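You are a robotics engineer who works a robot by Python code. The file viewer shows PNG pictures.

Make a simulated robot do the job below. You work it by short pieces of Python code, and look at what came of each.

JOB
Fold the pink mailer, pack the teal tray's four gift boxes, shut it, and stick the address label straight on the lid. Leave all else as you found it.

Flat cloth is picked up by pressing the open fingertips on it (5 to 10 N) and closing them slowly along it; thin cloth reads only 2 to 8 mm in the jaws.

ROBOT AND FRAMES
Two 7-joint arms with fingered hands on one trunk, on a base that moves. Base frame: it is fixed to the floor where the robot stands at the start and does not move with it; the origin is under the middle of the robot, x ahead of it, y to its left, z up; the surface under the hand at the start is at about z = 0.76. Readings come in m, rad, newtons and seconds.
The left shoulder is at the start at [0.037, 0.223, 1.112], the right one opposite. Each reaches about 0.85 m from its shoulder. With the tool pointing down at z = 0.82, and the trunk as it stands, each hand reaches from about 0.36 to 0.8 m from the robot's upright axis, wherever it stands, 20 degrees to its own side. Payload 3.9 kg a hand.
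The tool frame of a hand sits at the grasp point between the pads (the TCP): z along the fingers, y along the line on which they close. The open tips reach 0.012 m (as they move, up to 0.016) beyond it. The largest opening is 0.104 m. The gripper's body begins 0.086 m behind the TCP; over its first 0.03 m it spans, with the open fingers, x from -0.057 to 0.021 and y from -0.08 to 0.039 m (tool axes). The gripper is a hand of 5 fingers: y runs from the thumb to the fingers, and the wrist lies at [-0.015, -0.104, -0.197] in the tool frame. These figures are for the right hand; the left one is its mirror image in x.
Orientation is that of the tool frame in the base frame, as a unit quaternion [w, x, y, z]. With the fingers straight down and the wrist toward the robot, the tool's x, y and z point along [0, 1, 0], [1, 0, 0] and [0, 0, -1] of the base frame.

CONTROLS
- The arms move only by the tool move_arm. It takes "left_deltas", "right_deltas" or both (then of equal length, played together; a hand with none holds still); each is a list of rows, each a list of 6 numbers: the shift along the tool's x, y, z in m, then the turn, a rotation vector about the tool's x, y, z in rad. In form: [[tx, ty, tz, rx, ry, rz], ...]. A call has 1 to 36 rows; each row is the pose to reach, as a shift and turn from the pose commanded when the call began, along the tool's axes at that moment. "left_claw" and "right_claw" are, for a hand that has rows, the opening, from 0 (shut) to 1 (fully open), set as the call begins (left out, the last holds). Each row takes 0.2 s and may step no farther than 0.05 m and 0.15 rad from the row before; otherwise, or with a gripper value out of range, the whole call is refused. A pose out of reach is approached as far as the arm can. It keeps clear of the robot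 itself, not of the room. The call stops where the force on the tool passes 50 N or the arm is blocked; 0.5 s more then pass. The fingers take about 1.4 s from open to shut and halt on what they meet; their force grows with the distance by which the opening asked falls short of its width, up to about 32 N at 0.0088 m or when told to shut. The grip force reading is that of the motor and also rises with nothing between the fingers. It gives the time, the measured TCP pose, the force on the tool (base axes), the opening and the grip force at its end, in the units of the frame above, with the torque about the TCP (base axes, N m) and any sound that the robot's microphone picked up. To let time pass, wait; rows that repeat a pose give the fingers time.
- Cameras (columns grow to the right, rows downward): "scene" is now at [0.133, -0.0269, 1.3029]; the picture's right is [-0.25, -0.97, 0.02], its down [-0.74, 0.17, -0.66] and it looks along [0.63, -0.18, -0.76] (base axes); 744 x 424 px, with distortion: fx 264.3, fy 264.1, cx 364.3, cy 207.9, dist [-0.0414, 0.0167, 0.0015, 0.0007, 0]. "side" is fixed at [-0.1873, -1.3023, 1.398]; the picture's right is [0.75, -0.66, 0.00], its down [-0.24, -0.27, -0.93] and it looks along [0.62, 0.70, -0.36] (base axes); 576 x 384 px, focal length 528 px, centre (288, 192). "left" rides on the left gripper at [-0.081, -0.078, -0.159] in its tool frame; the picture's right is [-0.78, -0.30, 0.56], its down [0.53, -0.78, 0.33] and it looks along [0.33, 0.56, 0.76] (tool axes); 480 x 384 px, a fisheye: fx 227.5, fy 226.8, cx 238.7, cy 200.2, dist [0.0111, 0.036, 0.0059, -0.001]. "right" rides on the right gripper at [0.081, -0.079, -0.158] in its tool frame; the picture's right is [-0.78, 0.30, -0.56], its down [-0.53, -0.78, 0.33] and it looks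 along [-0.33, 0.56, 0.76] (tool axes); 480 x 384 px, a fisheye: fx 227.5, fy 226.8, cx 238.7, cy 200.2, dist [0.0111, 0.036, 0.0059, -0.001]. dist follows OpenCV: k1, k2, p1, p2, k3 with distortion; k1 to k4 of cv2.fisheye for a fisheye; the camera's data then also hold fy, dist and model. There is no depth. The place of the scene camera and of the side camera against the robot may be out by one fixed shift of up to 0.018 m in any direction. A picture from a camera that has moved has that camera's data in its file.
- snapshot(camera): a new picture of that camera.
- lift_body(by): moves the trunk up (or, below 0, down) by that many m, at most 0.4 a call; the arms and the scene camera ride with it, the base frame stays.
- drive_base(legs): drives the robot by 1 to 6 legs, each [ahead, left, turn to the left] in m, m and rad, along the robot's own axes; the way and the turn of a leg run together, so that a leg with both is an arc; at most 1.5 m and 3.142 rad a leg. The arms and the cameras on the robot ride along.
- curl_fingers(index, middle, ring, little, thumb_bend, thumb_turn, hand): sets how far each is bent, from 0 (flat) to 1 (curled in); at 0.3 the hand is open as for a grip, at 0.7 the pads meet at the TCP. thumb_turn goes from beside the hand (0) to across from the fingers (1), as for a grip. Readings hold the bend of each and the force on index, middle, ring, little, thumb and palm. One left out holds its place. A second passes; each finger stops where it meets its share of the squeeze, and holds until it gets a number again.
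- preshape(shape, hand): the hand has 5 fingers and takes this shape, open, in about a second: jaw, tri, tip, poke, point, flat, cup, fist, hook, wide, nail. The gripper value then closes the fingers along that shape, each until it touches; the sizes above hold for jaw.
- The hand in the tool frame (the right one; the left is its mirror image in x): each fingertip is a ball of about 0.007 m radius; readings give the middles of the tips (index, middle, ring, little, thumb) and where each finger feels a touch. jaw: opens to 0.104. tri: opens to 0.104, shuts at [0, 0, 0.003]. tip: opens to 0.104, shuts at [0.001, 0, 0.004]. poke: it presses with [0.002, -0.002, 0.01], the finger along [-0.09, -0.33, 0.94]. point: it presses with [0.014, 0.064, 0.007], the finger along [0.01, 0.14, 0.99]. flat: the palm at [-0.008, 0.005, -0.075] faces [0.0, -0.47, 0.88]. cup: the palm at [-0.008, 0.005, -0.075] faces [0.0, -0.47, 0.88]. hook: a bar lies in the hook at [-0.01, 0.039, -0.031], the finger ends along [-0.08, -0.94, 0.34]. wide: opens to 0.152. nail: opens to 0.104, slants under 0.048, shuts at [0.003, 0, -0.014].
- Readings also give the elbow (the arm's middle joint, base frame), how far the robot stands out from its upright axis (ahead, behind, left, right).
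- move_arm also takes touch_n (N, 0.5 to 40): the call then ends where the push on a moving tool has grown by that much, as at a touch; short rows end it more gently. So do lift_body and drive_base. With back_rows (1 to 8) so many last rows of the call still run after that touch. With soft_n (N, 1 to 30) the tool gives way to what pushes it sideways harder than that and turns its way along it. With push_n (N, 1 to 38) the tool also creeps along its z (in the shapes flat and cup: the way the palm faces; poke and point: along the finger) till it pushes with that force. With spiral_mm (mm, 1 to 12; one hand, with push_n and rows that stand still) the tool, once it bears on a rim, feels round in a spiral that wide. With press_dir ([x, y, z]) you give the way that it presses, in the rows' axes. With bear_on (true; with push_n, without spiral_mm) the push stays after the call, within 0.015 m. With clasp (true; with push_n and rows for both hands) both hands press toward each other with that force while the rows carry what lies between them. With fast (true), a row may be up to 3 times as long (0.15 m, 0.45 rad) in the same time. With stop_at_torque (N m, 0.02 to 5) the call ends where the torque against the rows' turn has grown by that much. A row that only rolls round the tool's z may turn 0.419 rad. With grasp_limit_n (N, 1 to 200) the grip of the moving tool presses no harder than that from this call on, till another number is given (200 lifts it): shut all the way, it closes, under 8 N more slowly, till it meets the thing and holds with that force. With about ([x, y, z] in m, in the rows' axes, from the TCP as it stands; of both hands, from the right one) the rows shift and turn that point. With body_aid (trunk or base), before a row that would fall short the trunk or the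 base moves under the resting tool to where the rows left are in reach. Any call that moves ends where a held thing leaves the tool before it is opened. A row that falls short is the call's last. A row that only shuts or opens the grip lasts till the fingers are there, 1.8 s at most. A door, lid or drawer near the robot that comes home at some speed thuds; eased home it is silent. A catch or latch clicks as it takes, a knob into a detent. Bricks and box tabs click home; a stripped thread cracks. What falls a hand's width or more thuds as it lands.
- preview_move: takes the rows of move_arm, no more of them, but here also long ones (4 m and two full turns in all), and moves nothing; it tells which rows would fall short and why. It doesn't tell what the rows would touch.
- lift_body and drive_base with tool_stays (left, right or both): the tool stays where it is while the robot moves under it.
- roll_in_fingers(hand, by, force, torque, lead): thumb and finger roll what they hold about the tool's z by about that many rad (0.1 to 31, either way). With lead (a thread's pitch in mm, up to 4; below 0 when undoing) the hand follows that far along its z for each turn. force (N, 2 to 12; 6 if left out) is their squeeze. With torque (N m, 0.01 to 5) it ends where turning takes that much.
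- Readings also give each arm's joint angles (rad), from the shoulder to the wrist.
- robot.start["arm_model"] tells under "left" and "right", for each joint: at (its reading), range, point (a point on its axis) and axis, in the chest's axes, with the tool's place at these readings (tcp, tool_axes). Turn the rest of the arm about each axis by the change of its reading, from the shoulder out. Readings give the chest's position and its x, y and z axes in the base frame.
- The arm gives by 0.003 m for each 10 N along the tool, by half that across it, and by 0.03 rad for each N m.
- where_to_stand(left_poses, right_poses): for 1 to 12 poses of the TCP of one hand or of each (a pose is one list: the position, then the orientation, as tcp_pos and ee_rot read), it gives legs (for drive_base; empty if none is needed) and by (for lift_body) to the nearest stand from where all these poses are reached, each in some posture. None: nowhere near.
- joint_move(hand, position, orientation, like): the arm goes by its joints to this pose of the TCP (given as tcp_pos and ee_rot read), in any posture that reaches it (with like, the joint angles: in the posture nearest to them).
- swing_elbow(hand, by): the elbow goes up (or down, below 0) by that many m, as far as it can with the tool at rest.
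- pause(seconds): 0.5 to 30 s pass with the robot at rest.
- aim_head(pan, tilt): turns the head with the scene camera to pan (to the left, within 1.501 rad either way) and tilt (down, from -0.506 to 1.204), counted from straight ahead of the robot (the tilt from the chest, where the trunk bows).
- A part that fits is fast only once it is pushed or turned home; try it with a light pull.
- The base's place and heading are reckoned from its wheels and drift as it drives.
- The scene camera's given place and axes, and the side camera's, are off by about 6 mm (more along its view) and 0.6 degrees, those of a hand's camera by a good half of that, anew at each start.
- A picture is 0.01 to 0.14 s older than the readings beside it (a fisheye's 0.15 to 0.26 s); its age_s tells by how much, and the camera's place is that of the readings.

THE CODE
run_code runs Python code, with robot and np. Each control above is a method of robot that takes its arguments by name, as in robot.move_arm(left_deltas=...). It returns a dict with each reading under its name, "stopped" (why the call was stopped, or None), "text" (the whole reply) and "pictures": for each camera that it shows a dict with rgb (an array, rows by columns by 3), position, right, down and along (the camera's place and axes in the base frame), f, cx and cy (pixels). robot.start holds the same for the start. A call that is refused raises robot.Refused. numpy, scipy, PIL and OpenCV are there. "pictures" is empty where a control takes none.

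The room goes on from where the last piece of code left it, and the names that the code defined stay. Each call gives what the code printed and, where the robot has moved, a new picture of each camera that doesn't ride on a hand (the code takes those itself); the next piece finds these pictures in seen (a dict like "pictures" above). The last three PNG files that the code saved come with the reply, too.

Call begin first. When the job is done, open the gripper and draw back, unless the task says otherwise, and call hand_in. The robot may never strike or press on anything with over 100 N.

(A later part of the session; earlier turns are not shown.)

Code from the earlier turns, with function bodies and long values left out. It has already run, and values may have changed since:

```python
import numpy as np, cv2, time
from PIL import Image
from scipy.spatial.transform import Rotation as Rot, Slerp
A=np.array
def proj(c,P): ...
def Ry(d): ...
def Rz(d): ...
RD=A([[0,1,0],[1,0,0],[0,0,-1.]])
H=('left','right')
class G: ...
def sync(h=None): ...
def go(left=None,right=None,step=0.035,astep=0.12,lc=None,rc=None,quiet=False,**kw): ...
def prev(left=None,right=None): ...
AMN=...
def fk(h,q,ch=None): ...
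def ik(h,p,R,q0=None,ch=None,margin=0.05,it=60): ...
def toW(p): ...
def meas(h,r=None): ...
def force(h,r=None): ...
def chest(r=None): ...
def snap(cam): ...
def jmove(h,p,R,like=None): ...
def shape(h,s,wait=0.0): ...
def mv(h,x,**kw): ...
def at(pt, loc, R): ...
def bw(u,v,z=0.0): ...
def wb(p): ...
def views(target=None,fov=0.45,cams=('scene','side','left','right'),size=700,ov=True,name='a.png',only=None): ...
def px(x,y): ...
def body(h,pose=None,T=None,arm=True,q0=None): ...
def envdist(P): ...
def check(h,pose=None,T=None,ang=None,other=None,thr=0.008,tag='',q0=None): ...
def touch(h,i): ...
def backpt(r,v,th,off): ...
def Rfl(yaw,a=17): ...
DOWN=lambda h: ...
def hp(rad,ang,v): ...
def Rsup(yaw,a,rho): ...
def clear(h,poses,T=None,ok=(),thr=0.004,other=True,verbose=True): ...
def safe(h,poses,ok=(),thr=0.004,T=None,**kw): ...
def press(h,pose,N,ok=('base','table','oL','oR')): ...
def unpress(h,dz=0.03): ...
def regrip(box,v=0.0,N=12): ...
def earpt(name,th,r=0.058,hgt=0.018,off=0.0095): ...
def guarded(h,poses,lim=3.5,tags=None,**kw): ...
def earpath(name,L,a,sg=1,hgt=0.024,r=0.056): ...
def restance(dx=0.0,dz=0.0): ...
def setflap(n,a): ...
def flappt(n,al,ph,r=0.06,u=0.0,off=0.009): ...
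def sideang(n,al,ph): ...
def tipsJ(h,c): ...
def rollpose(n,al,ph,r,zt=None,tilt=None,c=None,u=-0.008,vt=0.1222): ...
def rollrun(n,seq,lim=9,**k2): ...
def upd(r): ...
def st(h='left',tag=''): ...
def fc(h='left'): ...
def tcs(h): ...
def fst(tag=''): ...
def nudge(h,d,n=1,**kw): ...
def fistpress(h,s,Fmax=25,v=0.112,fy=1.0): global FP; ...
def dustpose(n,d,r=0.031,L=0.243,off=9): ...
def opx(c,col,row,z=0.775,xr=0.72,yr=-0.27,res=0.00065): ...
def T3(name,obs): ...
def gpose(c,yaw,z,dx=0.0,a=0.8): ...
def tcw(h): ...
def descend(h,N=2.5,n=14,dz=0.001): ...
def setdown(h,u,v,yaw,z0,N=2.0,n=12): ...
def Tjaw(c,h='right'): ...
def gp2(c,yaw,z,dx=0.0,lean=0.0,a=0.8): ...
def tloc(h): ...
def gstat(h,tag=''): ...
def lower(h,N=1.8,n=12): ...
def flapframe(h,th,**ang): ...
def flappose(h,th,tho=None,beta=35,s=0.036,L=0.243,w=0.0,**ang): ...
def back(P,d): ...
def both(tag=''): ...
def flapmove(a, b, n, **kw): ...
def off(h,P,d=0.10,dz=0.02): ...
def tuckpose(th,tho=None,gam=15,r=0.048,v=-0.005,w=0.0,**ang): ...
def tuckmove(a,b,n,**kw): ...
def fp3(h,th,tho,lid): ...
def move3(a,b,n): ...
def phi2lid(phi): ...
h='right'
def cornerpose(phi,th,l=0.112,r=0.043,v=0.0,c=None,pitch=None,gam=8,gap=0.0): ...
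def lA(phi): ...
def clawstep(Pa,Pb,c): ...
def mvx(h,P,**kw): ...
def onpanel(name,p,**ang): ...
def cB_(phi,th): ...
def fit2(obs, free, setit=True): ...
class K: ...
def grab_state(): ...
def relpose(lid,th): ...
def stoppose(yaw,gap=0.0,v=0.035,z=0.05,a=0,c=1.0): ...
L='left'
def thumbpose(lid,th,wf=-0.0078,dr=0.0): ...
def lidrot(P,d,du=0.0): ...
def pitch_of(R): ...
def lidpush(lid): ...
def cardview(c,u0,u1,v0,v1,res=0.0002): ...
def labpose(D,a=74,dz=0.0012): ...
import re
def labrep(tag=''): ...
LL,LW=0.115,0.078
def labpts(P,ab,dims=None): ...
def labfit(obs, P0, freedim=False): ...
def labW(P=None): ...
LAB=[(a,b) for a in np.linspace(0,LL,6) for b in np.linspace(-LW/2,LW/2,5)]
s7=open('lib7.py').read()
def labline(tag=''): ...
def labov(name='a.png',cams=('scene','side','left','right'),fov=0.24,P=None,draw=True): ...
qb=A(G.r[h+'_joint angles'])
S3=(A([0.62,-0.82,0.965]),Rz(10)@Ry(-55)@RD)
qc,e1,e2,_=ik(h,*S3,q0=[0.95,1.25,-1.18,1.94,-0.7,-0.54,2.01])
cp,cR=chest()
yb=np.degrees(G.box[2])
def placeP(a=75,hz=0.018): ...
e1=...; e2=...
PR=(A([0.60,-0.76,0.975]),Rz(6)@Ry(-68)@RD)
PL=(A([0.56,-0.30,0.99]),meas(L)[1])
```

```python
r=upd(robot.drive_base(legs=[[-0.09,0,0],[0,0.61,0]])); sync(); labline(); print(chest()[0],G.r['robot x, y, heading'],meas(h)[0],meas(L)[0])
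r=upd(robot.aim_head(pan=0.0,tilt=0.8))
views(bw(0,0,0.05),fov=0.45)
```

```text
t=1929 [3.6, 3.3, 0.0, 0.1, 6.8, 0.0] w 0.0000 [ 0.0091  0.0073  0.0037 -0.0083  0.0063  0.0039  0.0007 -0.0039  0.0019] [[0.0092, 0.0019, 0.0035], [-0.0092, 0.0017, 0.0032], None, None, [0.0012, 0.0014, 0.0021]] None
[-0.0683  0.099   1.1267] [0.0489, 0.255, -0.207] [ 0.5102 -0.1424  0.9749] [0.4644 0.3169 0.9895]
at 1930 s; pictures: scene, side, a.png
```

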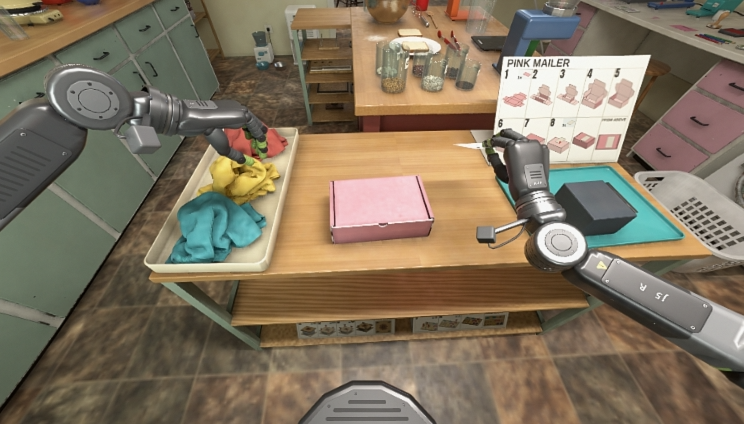

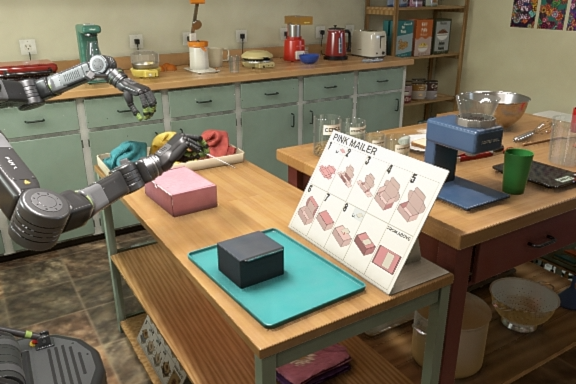

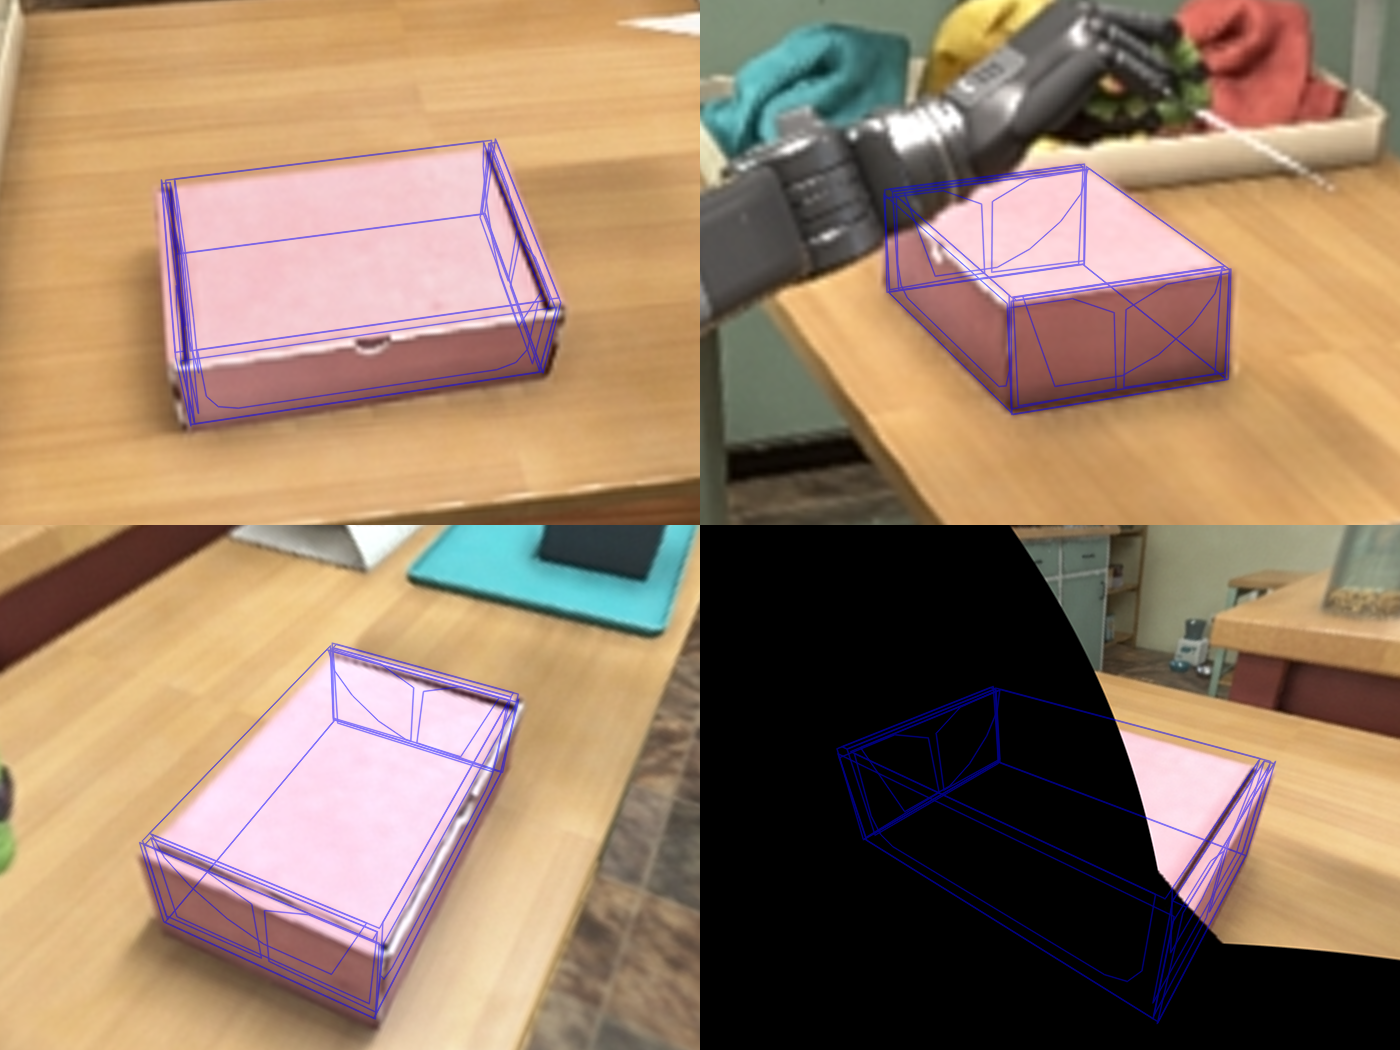

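```python
PLo=(A([0.58,0.16,0.93]),meas(L)[1])
safe(L,PLo,thr=0.01); print(meas(L)[0])
def lidortho(c,z=0.072,res=0.0004,ur=0.105,vr=0.14,grid=True):
    us=np.arange(ur,-ur,-res); vs=np.arange(vr,-vr,-res); U,V=np.meshgrid(us,vs,indexing='ij')
    o=bw(0,0,z); eu=bw(1,0,z)-o; ev=bw(0,1,z)-o
    uv=proj(c,o+U[...,None]*eu+V[...,None]*ev).astype(np.float32); im=cv2.remap(c['rgb'],uv[...,0],uv[...,1],cv2.INTER_CUBIC)
    if grid:
        for u,v in [(a*0.0715,b*0.1165) for a in (-1,1) for b in (-1,1)]+[(a*LL/2,-0.019+b*LW/2) for a in (-1,1) for b in (-1,1)]:
            cv2.drawMarker(im,(int(round((vr-v)/res)),int(round((ur-u)/res))),(0,0,255),cv2.MARKER_CROSS,9,1)
    return im
def lid2(z=0.072,name='a.png'):
    G.cs=[snap('scene'),snap('left')]; Image.fromarray(np.hstack([lidortho(c,z) for c in G.cs])).save(name)
lid2(); print(G.cs[1]['position'])
```

```text
[0.5804 0.1613 0.9302]
[0.4395 0.1999 1.064 ]
at 1933 s; pictures: scene, side, a.png
```

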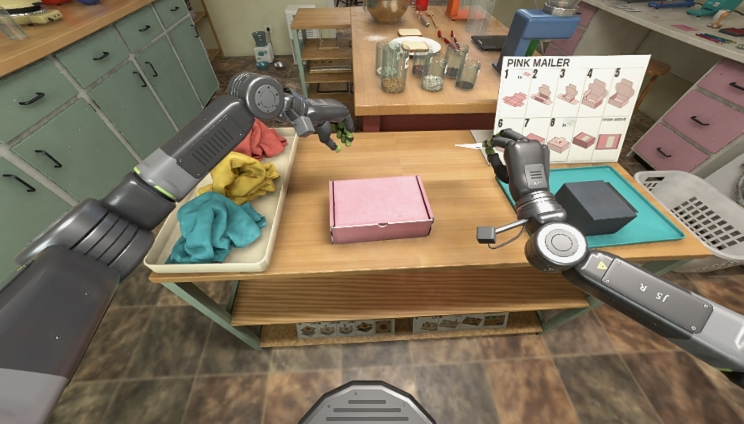

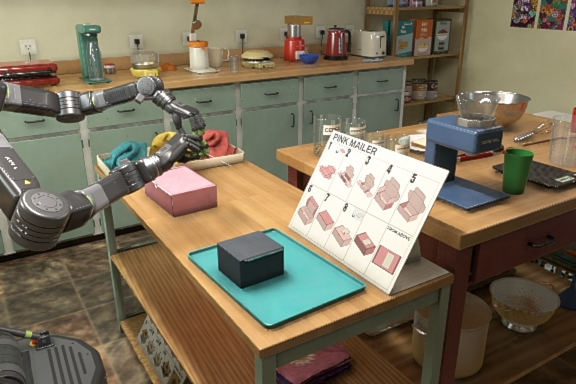

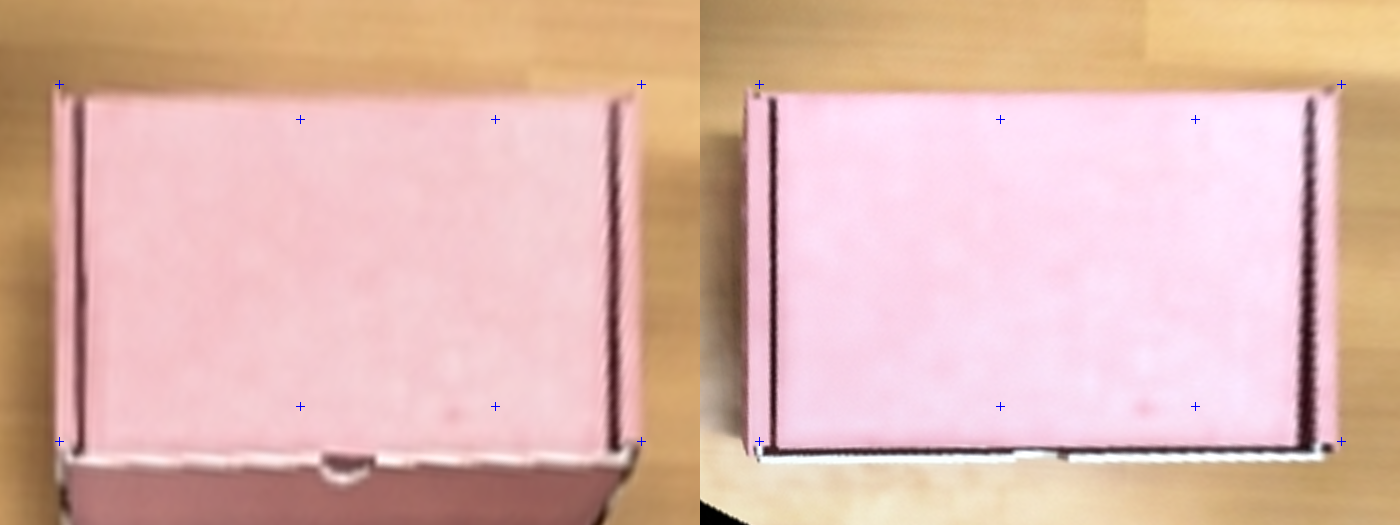

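```python
nb=bw(-0.0035,0.003,0); G.box=type(G.box)([nb[0],nb[1],G.box[2]+0.003]) if not isinstance(G.box,np.ndarray) else A([nb[0],nb[1],G.box[2]+0.003]); print(G.box)
yb=np.degrees(G.box[2]); ZL=0.072; VT=-0.019
G.dyaw=0.0
def handfor(edge,a=78,labT=None):
    # hand pose that puts the label's far-edge middle at 'edge' with the label's long axis along u
    t,Rl=labT or G.labT; R=Rz(yb)@Ry(-a)@RD
    for k in range(3):
        ax=R@Rl[:,1]; R=Rz(yb+G.dyaw-np.degrees(np.arctan2(-ax[0],ax[1])))@R
    return (edge-R@(t+Rl[:,0]*LL),R)
PH=handfor(bw(LL/2,VT,ZL+0.03)); print(PH[0],wb(PH[0]),Rot.from_matrix(PH[1]@RD.T).as_euler('ZYX',degrees=True))
mid=(A([0.47,-0.04,0.96]),PH[1])
for P in (mid,PH): check(h,P,other=body(L))
prev(right=[mid,PH])
mv(h,[mid,PH],step=0.012,astep=0.05,quiet=True); labline(); print(meas(h)[0]-PH[0],G.r[h+'_joint angles'])
labov(fov=0.3)
```

```text
[0.4978 0.0769 0.1059]
[0.4612 0.0543 0.9012] [-0.0388 -0.0186  0.1412] [  7.3787 -78.      -0.    ]
 right ik 0mm 0.00 [ 0.5  0.7 -0.9  2.  -1.3 -0.9  1.8]  other[index3-index1 191]
 right ik 0mm 0.00 [ 0.5  0.5 -1.1  1.8 -1.5 -1.   1.8]  other[index3-index3 132]
every row is in reach
right fingertips at the last pose, as now bent (base frame): [[0.559, 0.11, 0.908], [0.557, 0.093, 0.909], [0.485, 0.082, 0.911], [0.48, 0.071, 0.91], [0.553, 0.104, 0.898]]
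 t=1938 [3.5, 2.7, 0.0, 0.1, 6.3, 0.1] w 0.0004 [ 0.0081  0.0069  0.0042 -0.0073  0.0069  0.0049  0.0014 -0.0036  0.0017] [[0.0078, 0.0018, 0.0033], [-0.0079, 0.0018, 0.0028], None, None, [0.0015, 0.0024, 0.003]] None
[ 0.0001 -0.0021  0.0003] [0.485, 0.457, -1.101, 1.819, -1.513, -1.023, 1.834]
at 1938 s; pictures: scene, side, a.png
```

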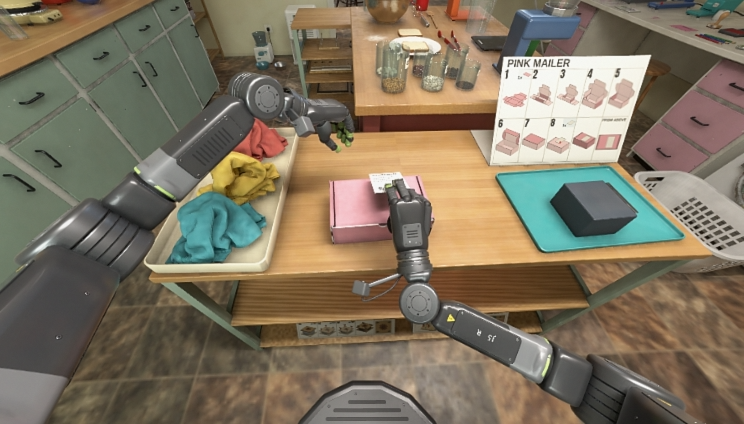

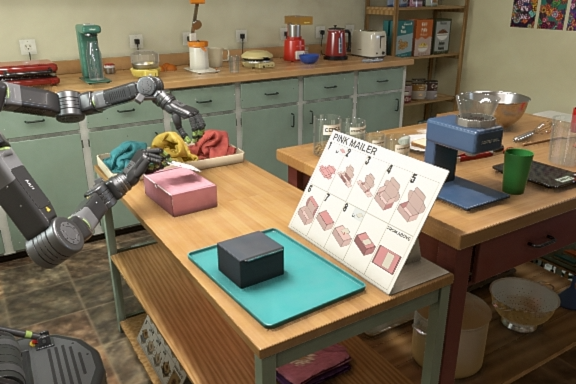

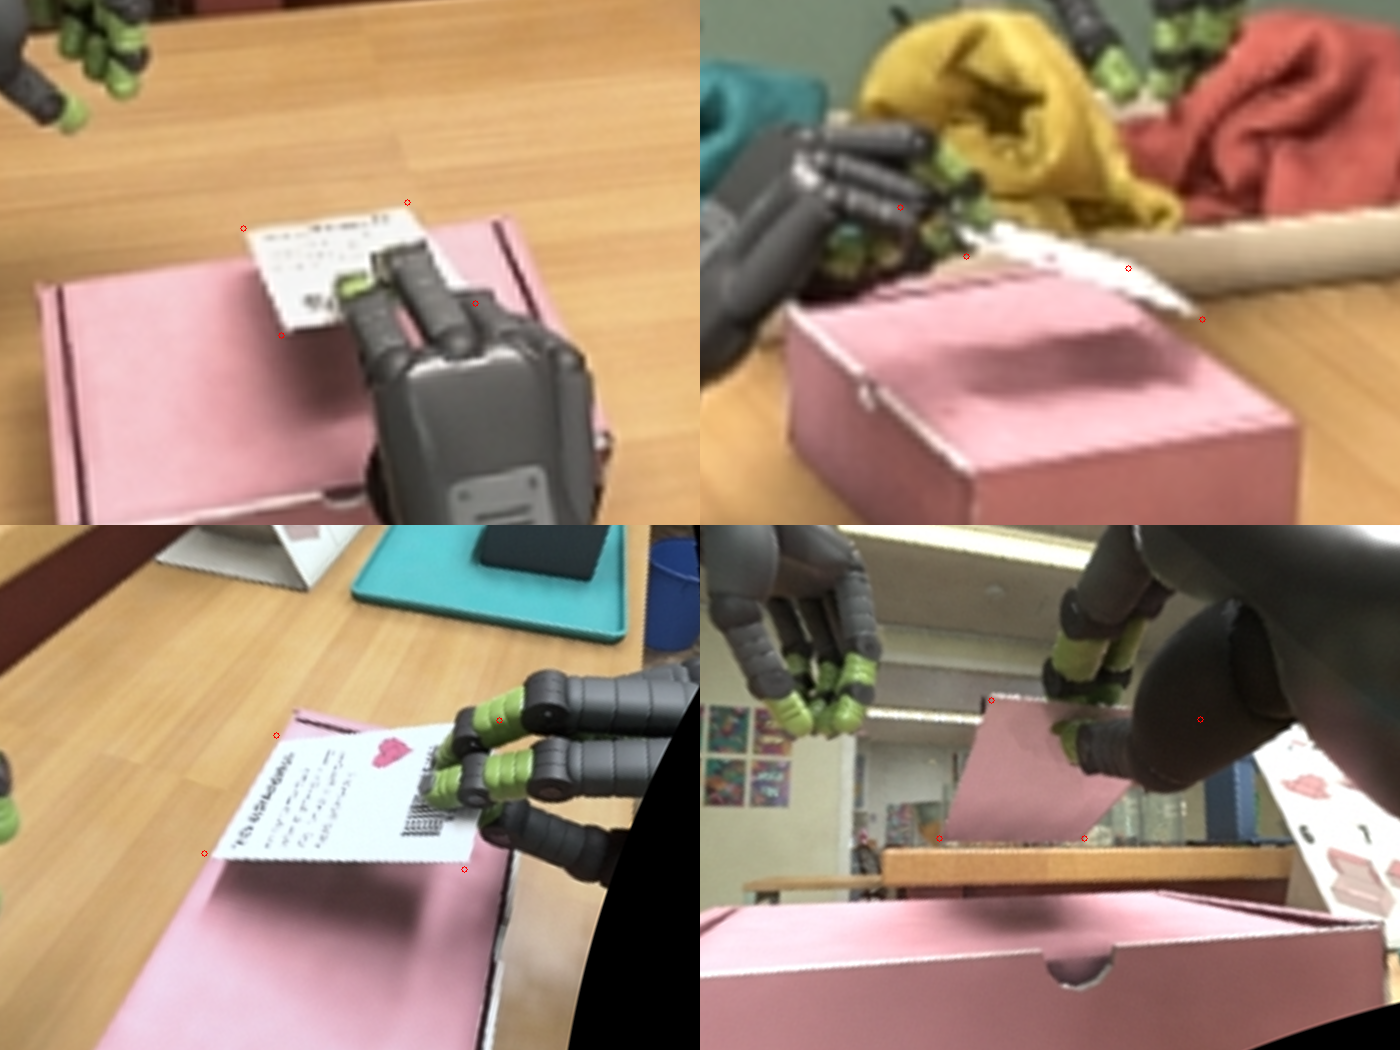

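```python
O=[(212,857,1,1),(286,738,1,-1),(467,861,0,1),(246,230,1,1),(411,208,1,-1),(285,331,0,1),(990,693,0,1),(945,838,1,1),(1079,838,1,-1)]
obs=[tuple(px(x,y))+(a,b) for x,y,a,b in O]
def labinfo(P):
    E=Rot.from_matrix(Rz(-yb)@P[1]).as_euler('ZYX',degrees=True)
    print(' near',wb(P[0]),'far',wb(labpts(P,[(LL,0)])[0]),'yaw,tilt,roll',E.round(1))
labinfo(labW())
for fd in (True,False):
    Pl=labfit(obs,labW(),fd); labinfo(Pl)
p,R=meas(h); print(R.T@(Pl[0]-p),'\n',R.T@Pl[1])
Image.fromarray(np.hstack([lidortho(G.v[c],0.102) for c in ('scene','left')])).save('b.png')
```

```text
near [-0.0499 -0.0206  0.1436] far [ 0.0575 -0.0216  0.1026] yaw,tilt,roll [-0.5 20.9 -0.5]
res [1.2 1.5 0.9 0.6 1.1 0.5 0.8 0.8 1.6] dims 0.11203907959829654 0.07414387308742888
 near [-0.0501 -0.0191  0.1465] far [ 0.0557 -0.0207  0.1015] yaw,tilt,roll [-0.9 23.  -0.8]
res [0.9 1.8 1.1 0.4 0.3 0.5 1.1 1.7 3. ] dims 0.115 0.078
 near [-0.0509 -0.0208  0.1465] far [ 0.055  -0.0219  0.1016] yaw,tilt,roll [-0.6 23.  -0.5]
[ 0.0002  0.0024 -0.0127] 
 [[-0.0264  0.9997  0.0003]
 [-0.1935 -0.0054  0.9811]
 [ 0.9807  0.0259  0.1936]]
at 1938 s; pictures: b.png
```

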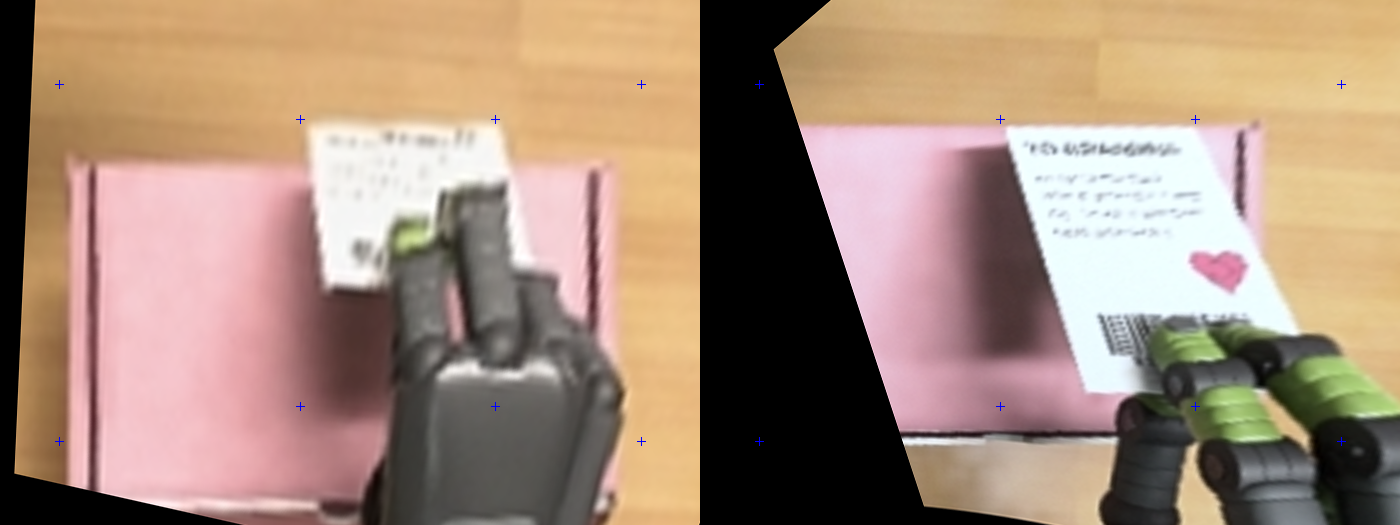

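```python
LL,LW=0.114,0.076
Pl=labfit(obs,labW(),False); labinfo(Pl); p,R=meas(h); G.labT=(R.T@(Pl[0]-p),R.T@Pl[1]); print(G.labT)
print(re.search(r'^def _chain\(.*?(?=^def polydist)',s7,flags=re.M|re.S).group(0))
for a in (65,72,78,85):
    P=(bw(-0.043,VT,ZL+0.018),Rz(yb)@Ry(-a)@RD); S,N,_=body(h,P)
    B=A([wb(s[:3]) for s in S]); m=B[:,0]>-0.075-S[:,3]
    d=np.where(B[:,0]>-0.0735,B[:,2]-ZL,np.hypot(B[:,0]+0.0735,np.maximum(B[:,2]-ZL,0)))-S[:,3]
    i=np.argsort(d)[:4]; print(a,[(N[k],round(d[k]*1000,1),B[k].round(3).tolist(),S[k,3].round(4)) for k in i], 'table',min([(round(s[2]-s[3]-0.76,3),n) for s,n in zip(S,N) if s[0]+s[3]>0.36]))
```

```text
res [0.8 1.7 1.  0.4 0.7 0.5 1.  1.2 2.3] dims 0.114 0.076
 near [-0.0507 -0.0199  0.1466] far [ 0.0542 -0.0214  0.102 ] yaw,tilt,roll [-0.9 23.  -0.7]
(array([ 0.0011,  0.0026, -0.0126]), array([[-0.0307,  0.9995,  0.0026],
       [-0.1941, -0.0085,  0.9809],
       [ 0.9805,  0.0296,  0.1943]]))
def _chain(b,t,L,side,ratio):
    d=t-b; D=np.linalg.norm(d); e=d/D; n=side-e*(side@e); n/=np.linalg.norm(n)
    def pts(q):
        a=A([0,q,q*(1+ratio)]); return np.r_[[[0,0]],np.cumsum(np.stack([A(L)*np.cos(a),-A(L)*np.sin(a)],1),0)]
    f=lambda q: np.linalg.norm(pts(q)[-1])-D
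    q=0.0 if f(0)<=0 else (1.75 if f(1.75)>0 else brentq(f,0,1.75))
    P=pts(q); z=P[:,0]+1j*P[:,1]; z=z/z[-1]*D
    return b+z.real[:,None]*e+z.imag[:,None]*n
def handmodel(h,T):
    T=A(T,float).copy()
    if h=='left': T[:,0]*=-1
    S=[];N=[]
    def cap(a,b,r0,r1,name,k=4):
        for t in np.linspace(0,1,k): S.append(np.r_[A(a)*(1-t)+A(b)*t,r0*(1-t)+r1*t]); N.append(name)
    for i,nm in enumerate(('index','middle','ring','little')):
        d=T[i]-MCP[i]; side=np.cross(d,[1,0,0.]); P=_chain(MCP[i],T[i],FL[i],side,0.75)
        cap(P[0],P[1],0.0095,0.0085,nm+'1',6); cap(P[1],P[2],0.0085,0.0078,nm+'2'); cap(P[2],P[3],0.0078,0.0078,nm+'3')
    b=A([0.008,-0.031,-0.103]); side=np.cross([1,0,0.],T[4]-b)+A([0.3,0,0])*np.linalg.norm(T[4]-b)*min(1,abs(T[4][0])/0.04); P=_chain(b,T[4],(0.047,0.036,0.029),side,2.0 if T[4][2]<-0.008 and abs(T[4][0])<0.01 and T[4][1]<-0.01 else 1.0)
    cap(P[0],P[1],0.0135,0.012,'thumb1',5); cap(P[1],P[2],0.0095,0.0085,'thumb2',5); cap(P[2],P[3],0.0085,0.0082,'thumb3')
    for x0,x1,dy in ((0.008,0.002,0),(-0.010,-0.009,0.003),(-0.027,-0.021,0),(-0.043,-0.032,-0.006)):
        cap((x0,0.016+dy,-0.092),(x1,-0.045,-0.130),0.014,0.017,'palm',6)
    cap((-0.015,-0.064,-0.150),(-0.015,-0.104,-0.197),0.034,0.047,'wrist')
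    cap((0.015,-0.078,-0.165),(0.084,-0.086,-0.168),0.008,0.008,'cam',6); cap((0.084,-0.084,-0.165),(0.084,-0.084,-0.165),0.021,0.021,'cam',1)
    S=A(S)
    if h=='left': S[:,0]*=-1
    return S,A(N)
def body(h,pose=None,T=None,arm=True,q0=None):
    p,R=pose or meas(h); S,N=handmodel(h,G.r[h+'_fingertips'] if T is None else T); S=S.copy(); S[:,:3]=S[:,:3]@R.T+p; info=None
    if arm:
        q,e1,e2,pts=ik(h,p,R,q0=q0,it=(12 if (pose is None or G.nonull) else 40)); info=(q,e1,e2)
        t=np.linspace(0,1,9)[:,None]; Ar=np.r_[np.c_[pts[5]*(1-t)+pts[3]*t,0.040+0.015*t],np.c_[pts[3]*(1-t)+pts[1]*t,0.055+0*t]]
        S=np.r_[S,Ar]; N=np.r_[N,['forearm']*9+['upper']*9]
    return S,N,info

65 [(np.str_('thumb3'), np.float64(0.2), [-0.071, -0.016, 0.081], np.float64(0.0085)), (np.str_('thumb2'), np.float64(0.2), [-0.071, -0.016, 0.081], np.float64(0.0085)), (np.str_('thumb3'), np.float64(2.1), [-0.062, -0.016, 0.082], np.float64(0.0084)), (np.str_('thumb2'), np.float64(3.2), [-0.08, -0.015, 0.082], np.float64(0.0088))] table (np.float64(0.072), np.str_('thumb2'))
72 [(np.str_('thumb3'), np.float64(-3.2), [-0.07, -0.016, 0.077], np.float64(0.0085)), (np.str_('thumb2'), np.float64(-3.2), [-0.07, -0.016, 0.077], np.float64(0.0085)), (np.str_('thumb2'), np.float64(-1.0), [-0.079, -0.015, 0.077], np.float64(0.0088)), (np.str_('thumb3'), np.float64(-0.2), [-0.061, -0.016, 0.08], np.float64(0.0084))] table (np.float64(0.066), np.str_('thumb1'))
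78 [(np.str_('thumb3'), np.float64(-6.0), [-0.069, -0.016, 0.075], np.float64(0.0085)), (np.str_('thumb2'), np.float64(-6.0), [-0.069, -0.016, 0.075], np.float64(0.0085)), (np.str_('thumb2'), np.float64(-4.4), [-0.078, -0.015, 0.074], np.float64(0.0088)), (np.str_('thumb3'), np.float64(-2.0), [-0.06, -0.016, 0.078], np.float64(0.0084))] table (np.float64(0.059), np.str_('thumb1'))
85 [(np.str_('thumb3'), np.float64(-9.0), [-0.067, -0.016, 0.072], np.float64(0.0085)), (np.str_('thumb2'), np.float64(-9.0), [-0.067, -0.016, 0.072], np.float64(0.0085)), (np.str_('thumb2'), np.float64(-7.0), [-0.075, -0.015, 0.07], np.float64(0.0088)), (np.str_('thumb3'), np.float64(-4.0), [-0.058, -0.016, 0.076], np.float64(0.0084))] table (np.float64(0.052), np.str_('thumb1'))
at 1938 s; pictures: none, as the robot has not moved
```

```python
PH=handfor(bw(LL/2,VT,ZL+0.006),a=78); print(wb(PH[0]))
sync(h); mv(h,PH,step=0.004,astep=0.03,quiet=True); print(meas(h)[0]-PH[0])
labline(); labinfo(labW())
labov(fov=0.24)
G.cs=[snap('scene'),snap('left')]; Image.fromarray(np.hstack([lidortho(c,ZL+0.006) for c in G.cs])).save('b.png')
```

```text
[-0.036  -0.0192  0.1178]
[-0.0007  0.0013 -0.0008]
 t=1940 [3.7, 2.6, 0.1, 0.0, 6.3, 0.1] w 0.0005 [ 0.0081  0.0069  0.0042 -0.0094  0.0066  0.0043  0.0014 -0.0036  0.0017] [[0.0079, 0.0023, 0.0026], [-0.0088, 0.0024, 0.0028], None, None, [0.0005, 0.0025, 0.0031]] None
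 near [-0.0484 -0.017   0.1221] far [ 0.0565 -0.0171  0.0775] yaw,tilt,roll [-0.1 23.  -0.8]
at 1940 s; pictures: scene, side, a.png, b.png
```

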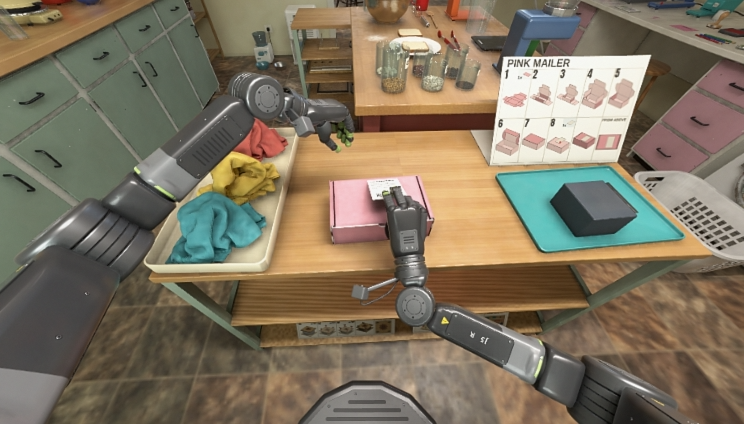

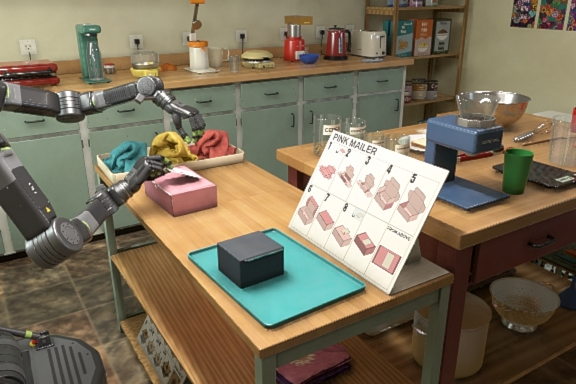

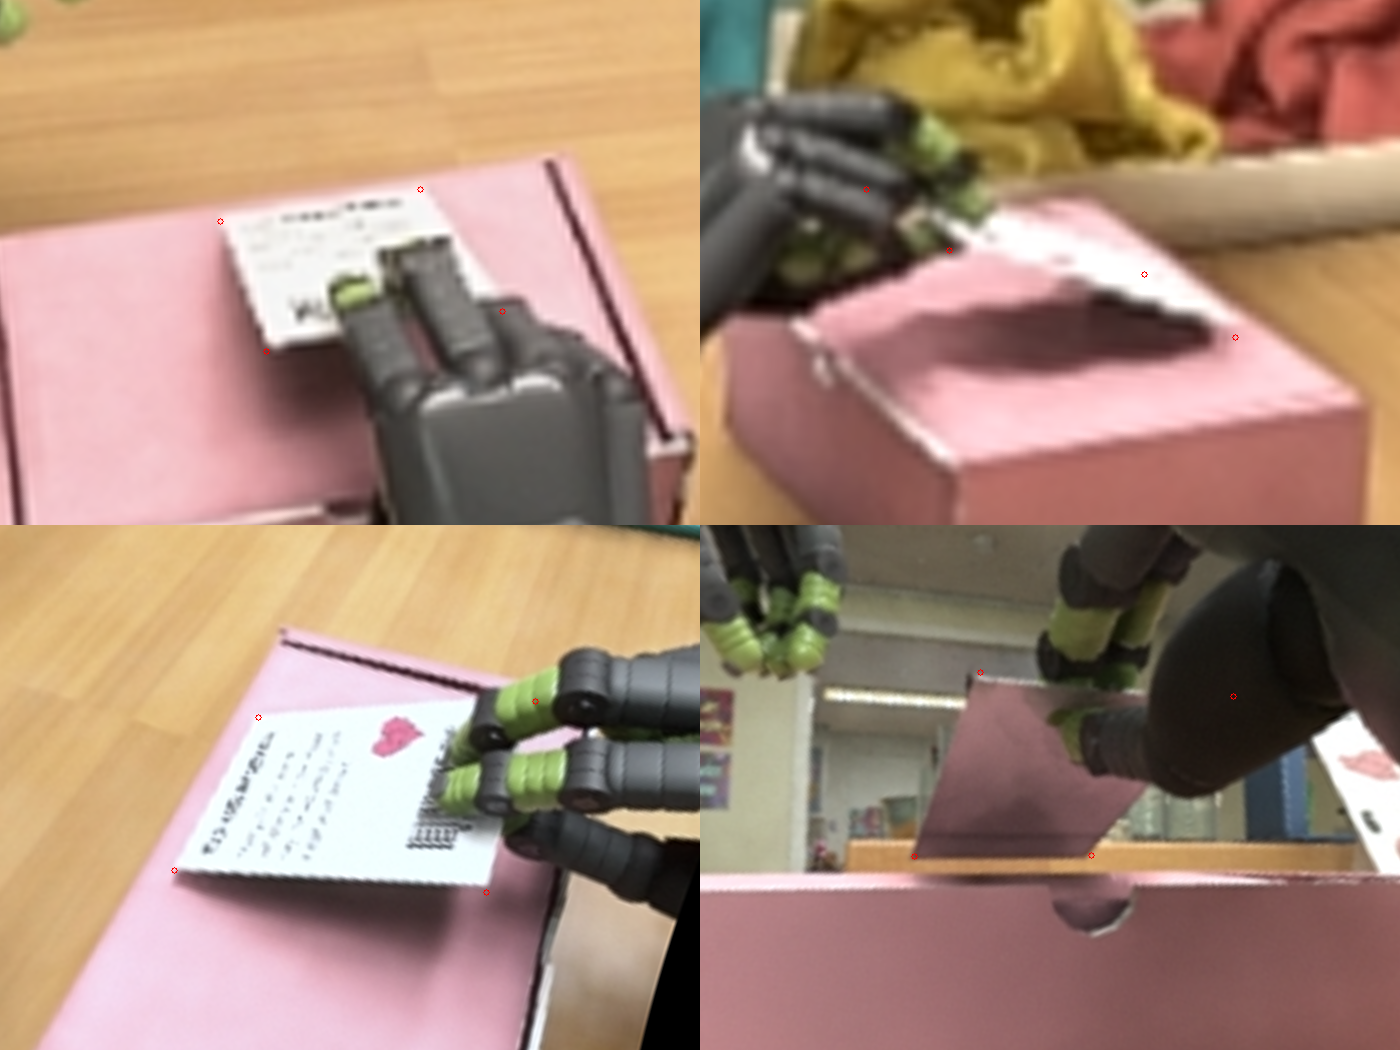

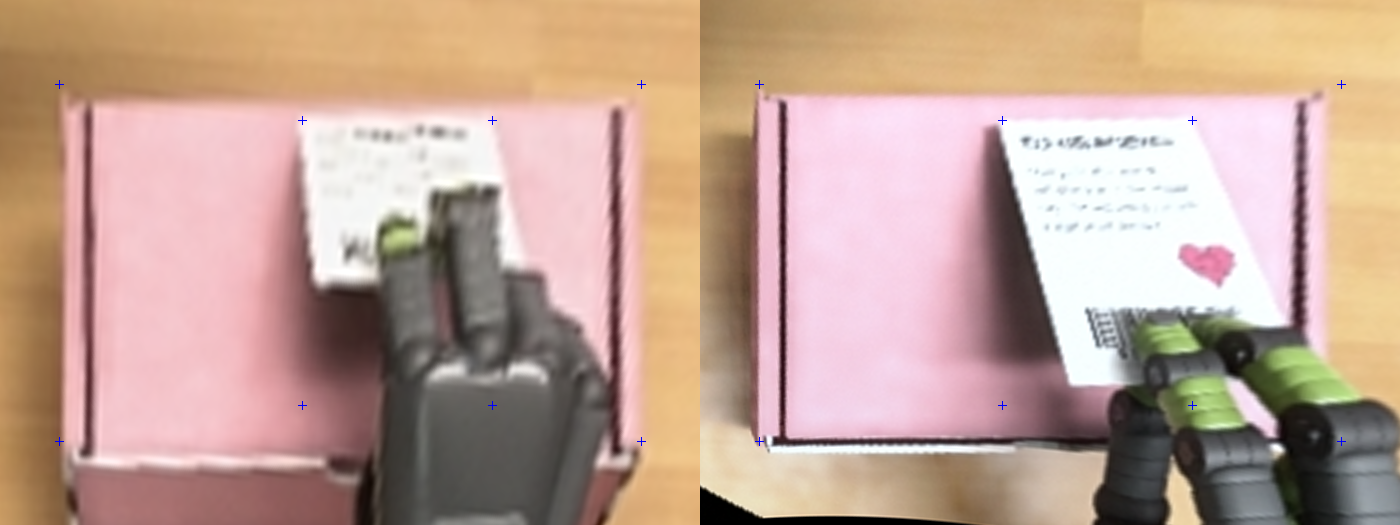

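```python
Cloc=A([0.001,0.002,0.003]); p,R=G.cmd[h]; Cw=p+R@Cloc; E0=labpts(labW(G.cmd[h]),[(LL,0)])[0]
D=np.linalg.norm((wb(E0)-wb(Cw))[[0,2]]); print(D,wb(Cw),wb(E0)); vC=wb(Cw)[1]-0.0005
yawh=Rot.from_matrix(R@RD.T).as_euler('ZYX',degrees=True)[0]; print(yawh)
def arcP(hz,a):
    Rr=Rz(yawh)@Ry(-a)@RD; C=bw(LL/2-np.sqrt(D*D-hz*hz),vC,ZL+hz); return (C-Rr@Cloc,Rr)
hz0=wb(Cw)[2]-wb(E0)[2]; print(hz0)
for hz,a in [(hz0,78),(0.034,75),(0.030,71),(0.026,67)]:
    P=arcP(hz,a); mvx(h,P,step=0.002,astep=0.02)
    print(hz,a,wb(meas(h)[0]),(meas(h)[0]-P[0]).round(4),force(h).round(1)); labline()
    if force(h)[2]>2.0: break
views(bw(0,VT,ZL+0.01),fov=0.22,ov=False)
G.cs=[snap('scene'),snap('left')]; Image.fromarray(np.hstack([lidortho(c,ZL) for c in G.cs])).save('b.png')
```

```text
0.09865085700568711 [-0.0327 -0.0181  0.1191] [ 0.057 -0.019  0.078]
7.624293330034291
0.04110284412984122
0.04110284412984122 78 [-0.0358 -0.019   0.1109] [ 0.0002  0.0007 -0.0009] [-0.9  0.7 -0.6]
 t=1941 [3.7, 2.7, 0.1, 0.1, 6.4, 0.0] w 0.0005 [ 0.0081  0.0069  0.0042 -0.0094  0.0066  0.0043  0.0014 -0.0036  0.0017] [[0.0079, 0.0019, 0.0039], [-0.009, 0.0023, 0.003], None, None, [0.0018, 0.0012, 0.0029]] None
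0.034 75 [-0.0379 -0.0175  0.1053] [0.0008 0.0023 0.0005] [-0.   0.5  0.4]
 t=1942 [3.9, 2.6, 0.0, 0.0, 6.4, 0.0] w 0.0005 [ 0.0081  0.0069  0.0042 -0.0094  0.0066  0.0043  0.0014 -0.0036  0.0017] [[0.0082, 0.0014, 0.0037], [-0.0091, 0.0012, 0.0034], None, None, [0.0007, 0.0026, 0.002]] None
0.03 71 [-0.0395 -0.0203  0.1014] [ 0.001  -0.0006  0.0003] [-0.1 -0.3  0.3]
 t=1943 [4.1, 2.7, 0.0, 0.0, 6.6, 0.0] w 0.0005 [ 0.0081  0.0069  0.0042 -0.0094  0.0066  0.0043  0.0014 -0.0036  0.0017] [[0.0081, 0.0016, 0.0052], [-0.0089, 0.0019, 0.0036], None, None, [0.0007, 0.0008, 0.0006]] None
0.026 67 [-0.0405 -0.0195  0.0984] [0.0011 0.0003 0.0011] [ 0.5 -0.6  1.1]
 t=1945 [4.4, 2.6, 0.0, 0.0, 6.6, 0.0] w 0.0005 [ 0.0081  0.0069  0.0042 -0.0091  0.0068  0.0031  0.0014 -0.0036  0.0017] [[0.0075, 0.0015, 0.0046], [-0.0085, 0.0024, 0.0038], None, None, [0.0006, 0.0016, 0.0015]] None
at 1945 s; pictures: scene, side, a.png, b.png
```

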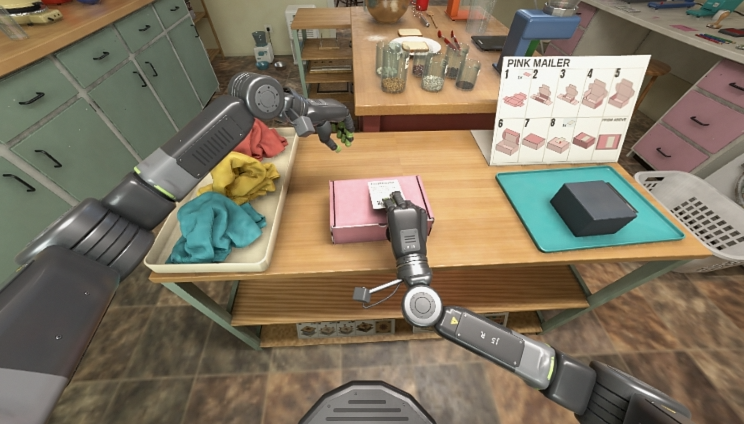

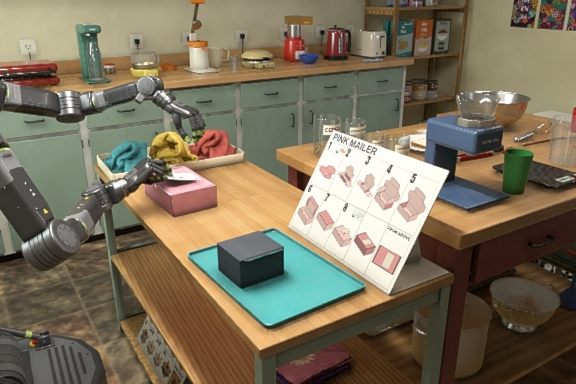

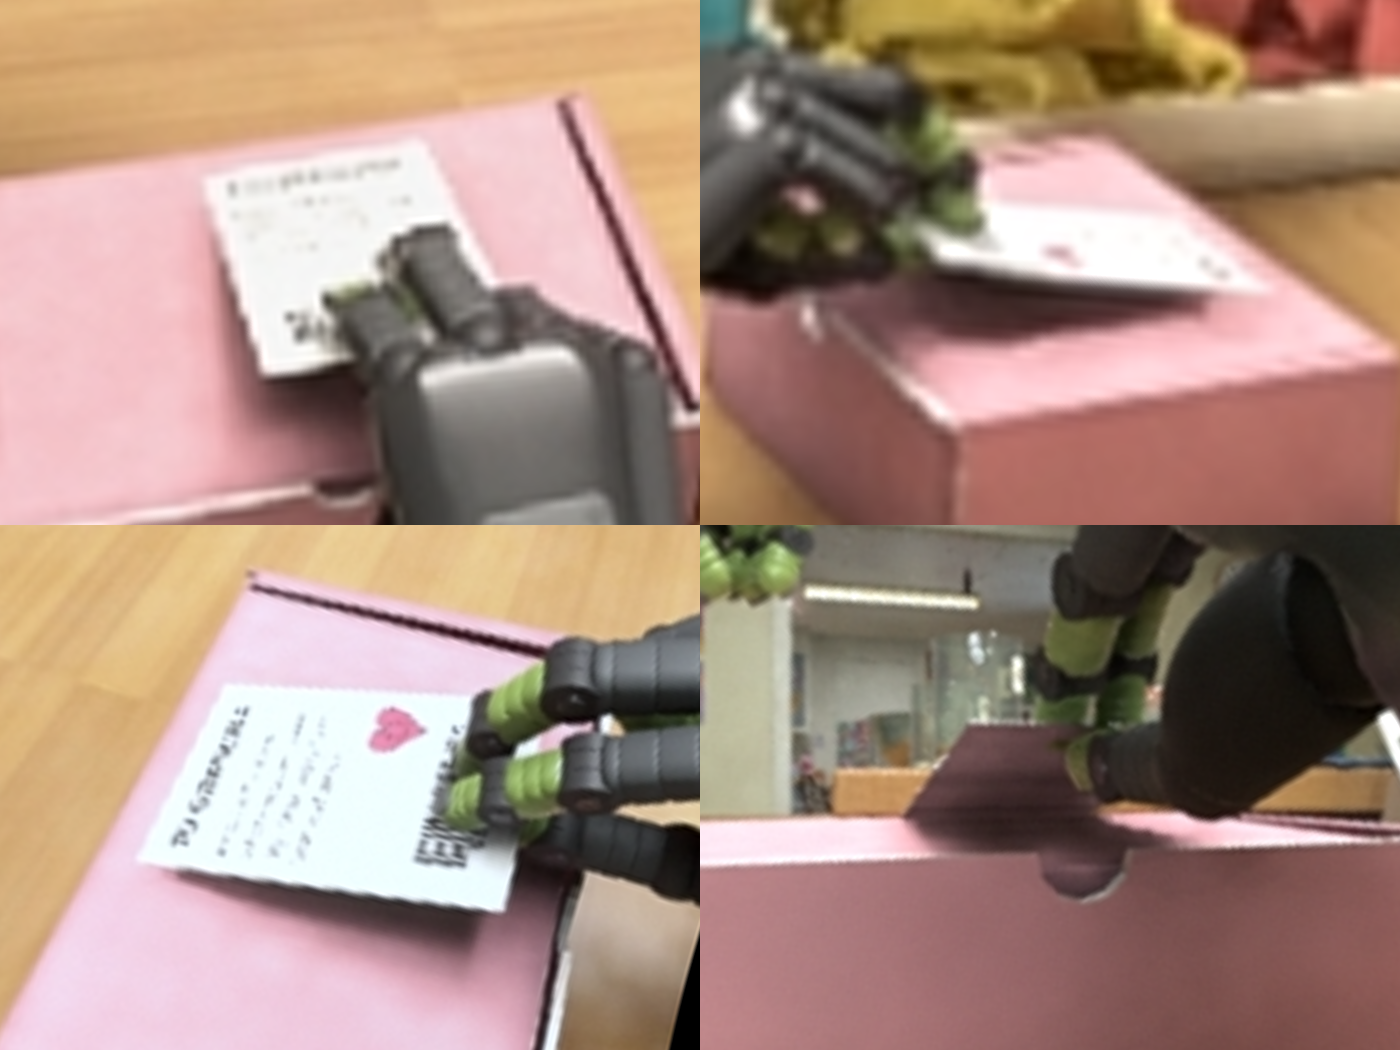

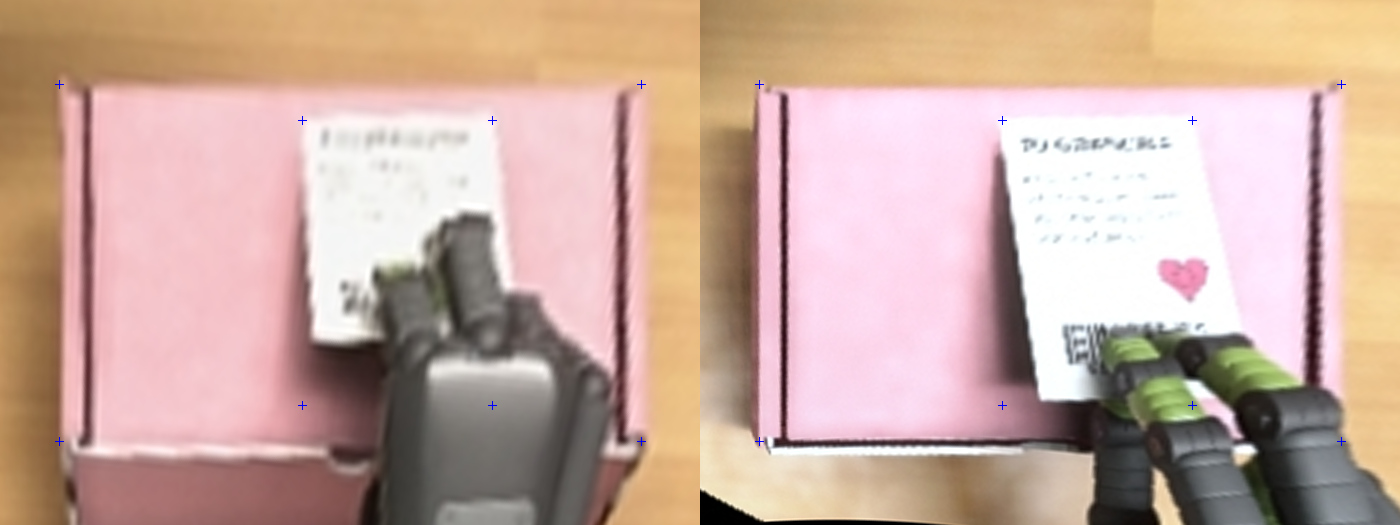

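```python
P=arcP(0.020,66); P=(P[0]+(bw(-0.0015,0.0005,0)-bw(0,0,0)),P[1]); mvx(h,P,step=0.0015,astep=0.02)
print(wb(meas(h)[0]),(meas(h)[0]-P[0]).round(4),force(h).round(1)); labline(); print(tcs(h))
r=shape(L,'poke'); print(A(G.r['left_fingertips']))
TL=A(G.r['left_fingertips'])[0]
for yaw,a in [(-50,15),(-60,20),(-75,20),(-75,30),(-90,25)]:
    Rl=Rz(yaw)@Ry(-a)@RD; PP=at(bw(0.047,-0.02,ZL+0.011),TL,Rl); check(L,PP,other=body(h),tag=str((yaw,a)))
views(bw(0,VT,ZL+0.01),fov=0.22,ov=False)
G.cs=[snap('scene'),snap('left')]; Image.fromarray(np.hstack([lidortho(c,ZL) for c in G.cs])).save('b.png')
```

```text
[-0.0439 -0.0183  0.0907] [ 0.0006  0.001  -0.0007] [-0.   0.1  0. ]
 t=1946 [4.5, 2.4, 0.0, 0.1, 6.6, 0.1] w 0.0000 [ 0.0081  0.0069  0.0042 -0.0087  0.0072  0.0041  0.0012 -0.005   0.0016] [[0.0076, 0.0023, 0.0059], [-0.0084, 0.0018, 0.0051], None, None, [0.001, 0.0011, 0.0014]] None
[[-0.0378, -0.0105, 0.0904], [-0.0383, -0.0265, 0.0903], None, None, [-0.0422, -0.0172, 0.0911]]
[[-0.0023  0.0043  0.0035]
 [ 0.0086 -0.0049 -0.043 ]
 [ 0.0254 -0.0074 -0.0517]
 [ 0.0381 -0.008  -0.0556]
 [-0.0116 -0.0003 -0.036 ]]
(-50, 15) left ik 0mm 0.00 [ 1.2  0.3 -1.1  1.3  1.1 -0.8 -0. ]  lid[index3 1] other[thumb2-index3 40]
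(-60, 20) left ik 0mm 0.00 [ 1.1  0.3 -1.   1.3  1.3 -0.8 -0.4]  lid[index3 1] other[thumb2-index3 46]
(-75, 20) left ik 0mm 0.00 [ 1.1  0.2 -0.9  1.   1.6 -1.  -0.9]  lid[index3 1] other[thumb3-index3 57]
(-75, 30) left ik 0mm 0.00 [ 1.   0.2 -0.8  1.   1.7 -0.9 -1.1]  lid[index3 1] other[thumb3-index3 57]
(-90, 25) left ik 0mm 0.00 [ 1.2  0.1 -0.8  0.6  1.8 -1.3 -1.4]  lid[index3 1] other[thumb3-index3 65]
at 1948 s; pictures: scene, side, a.png, b.png
```

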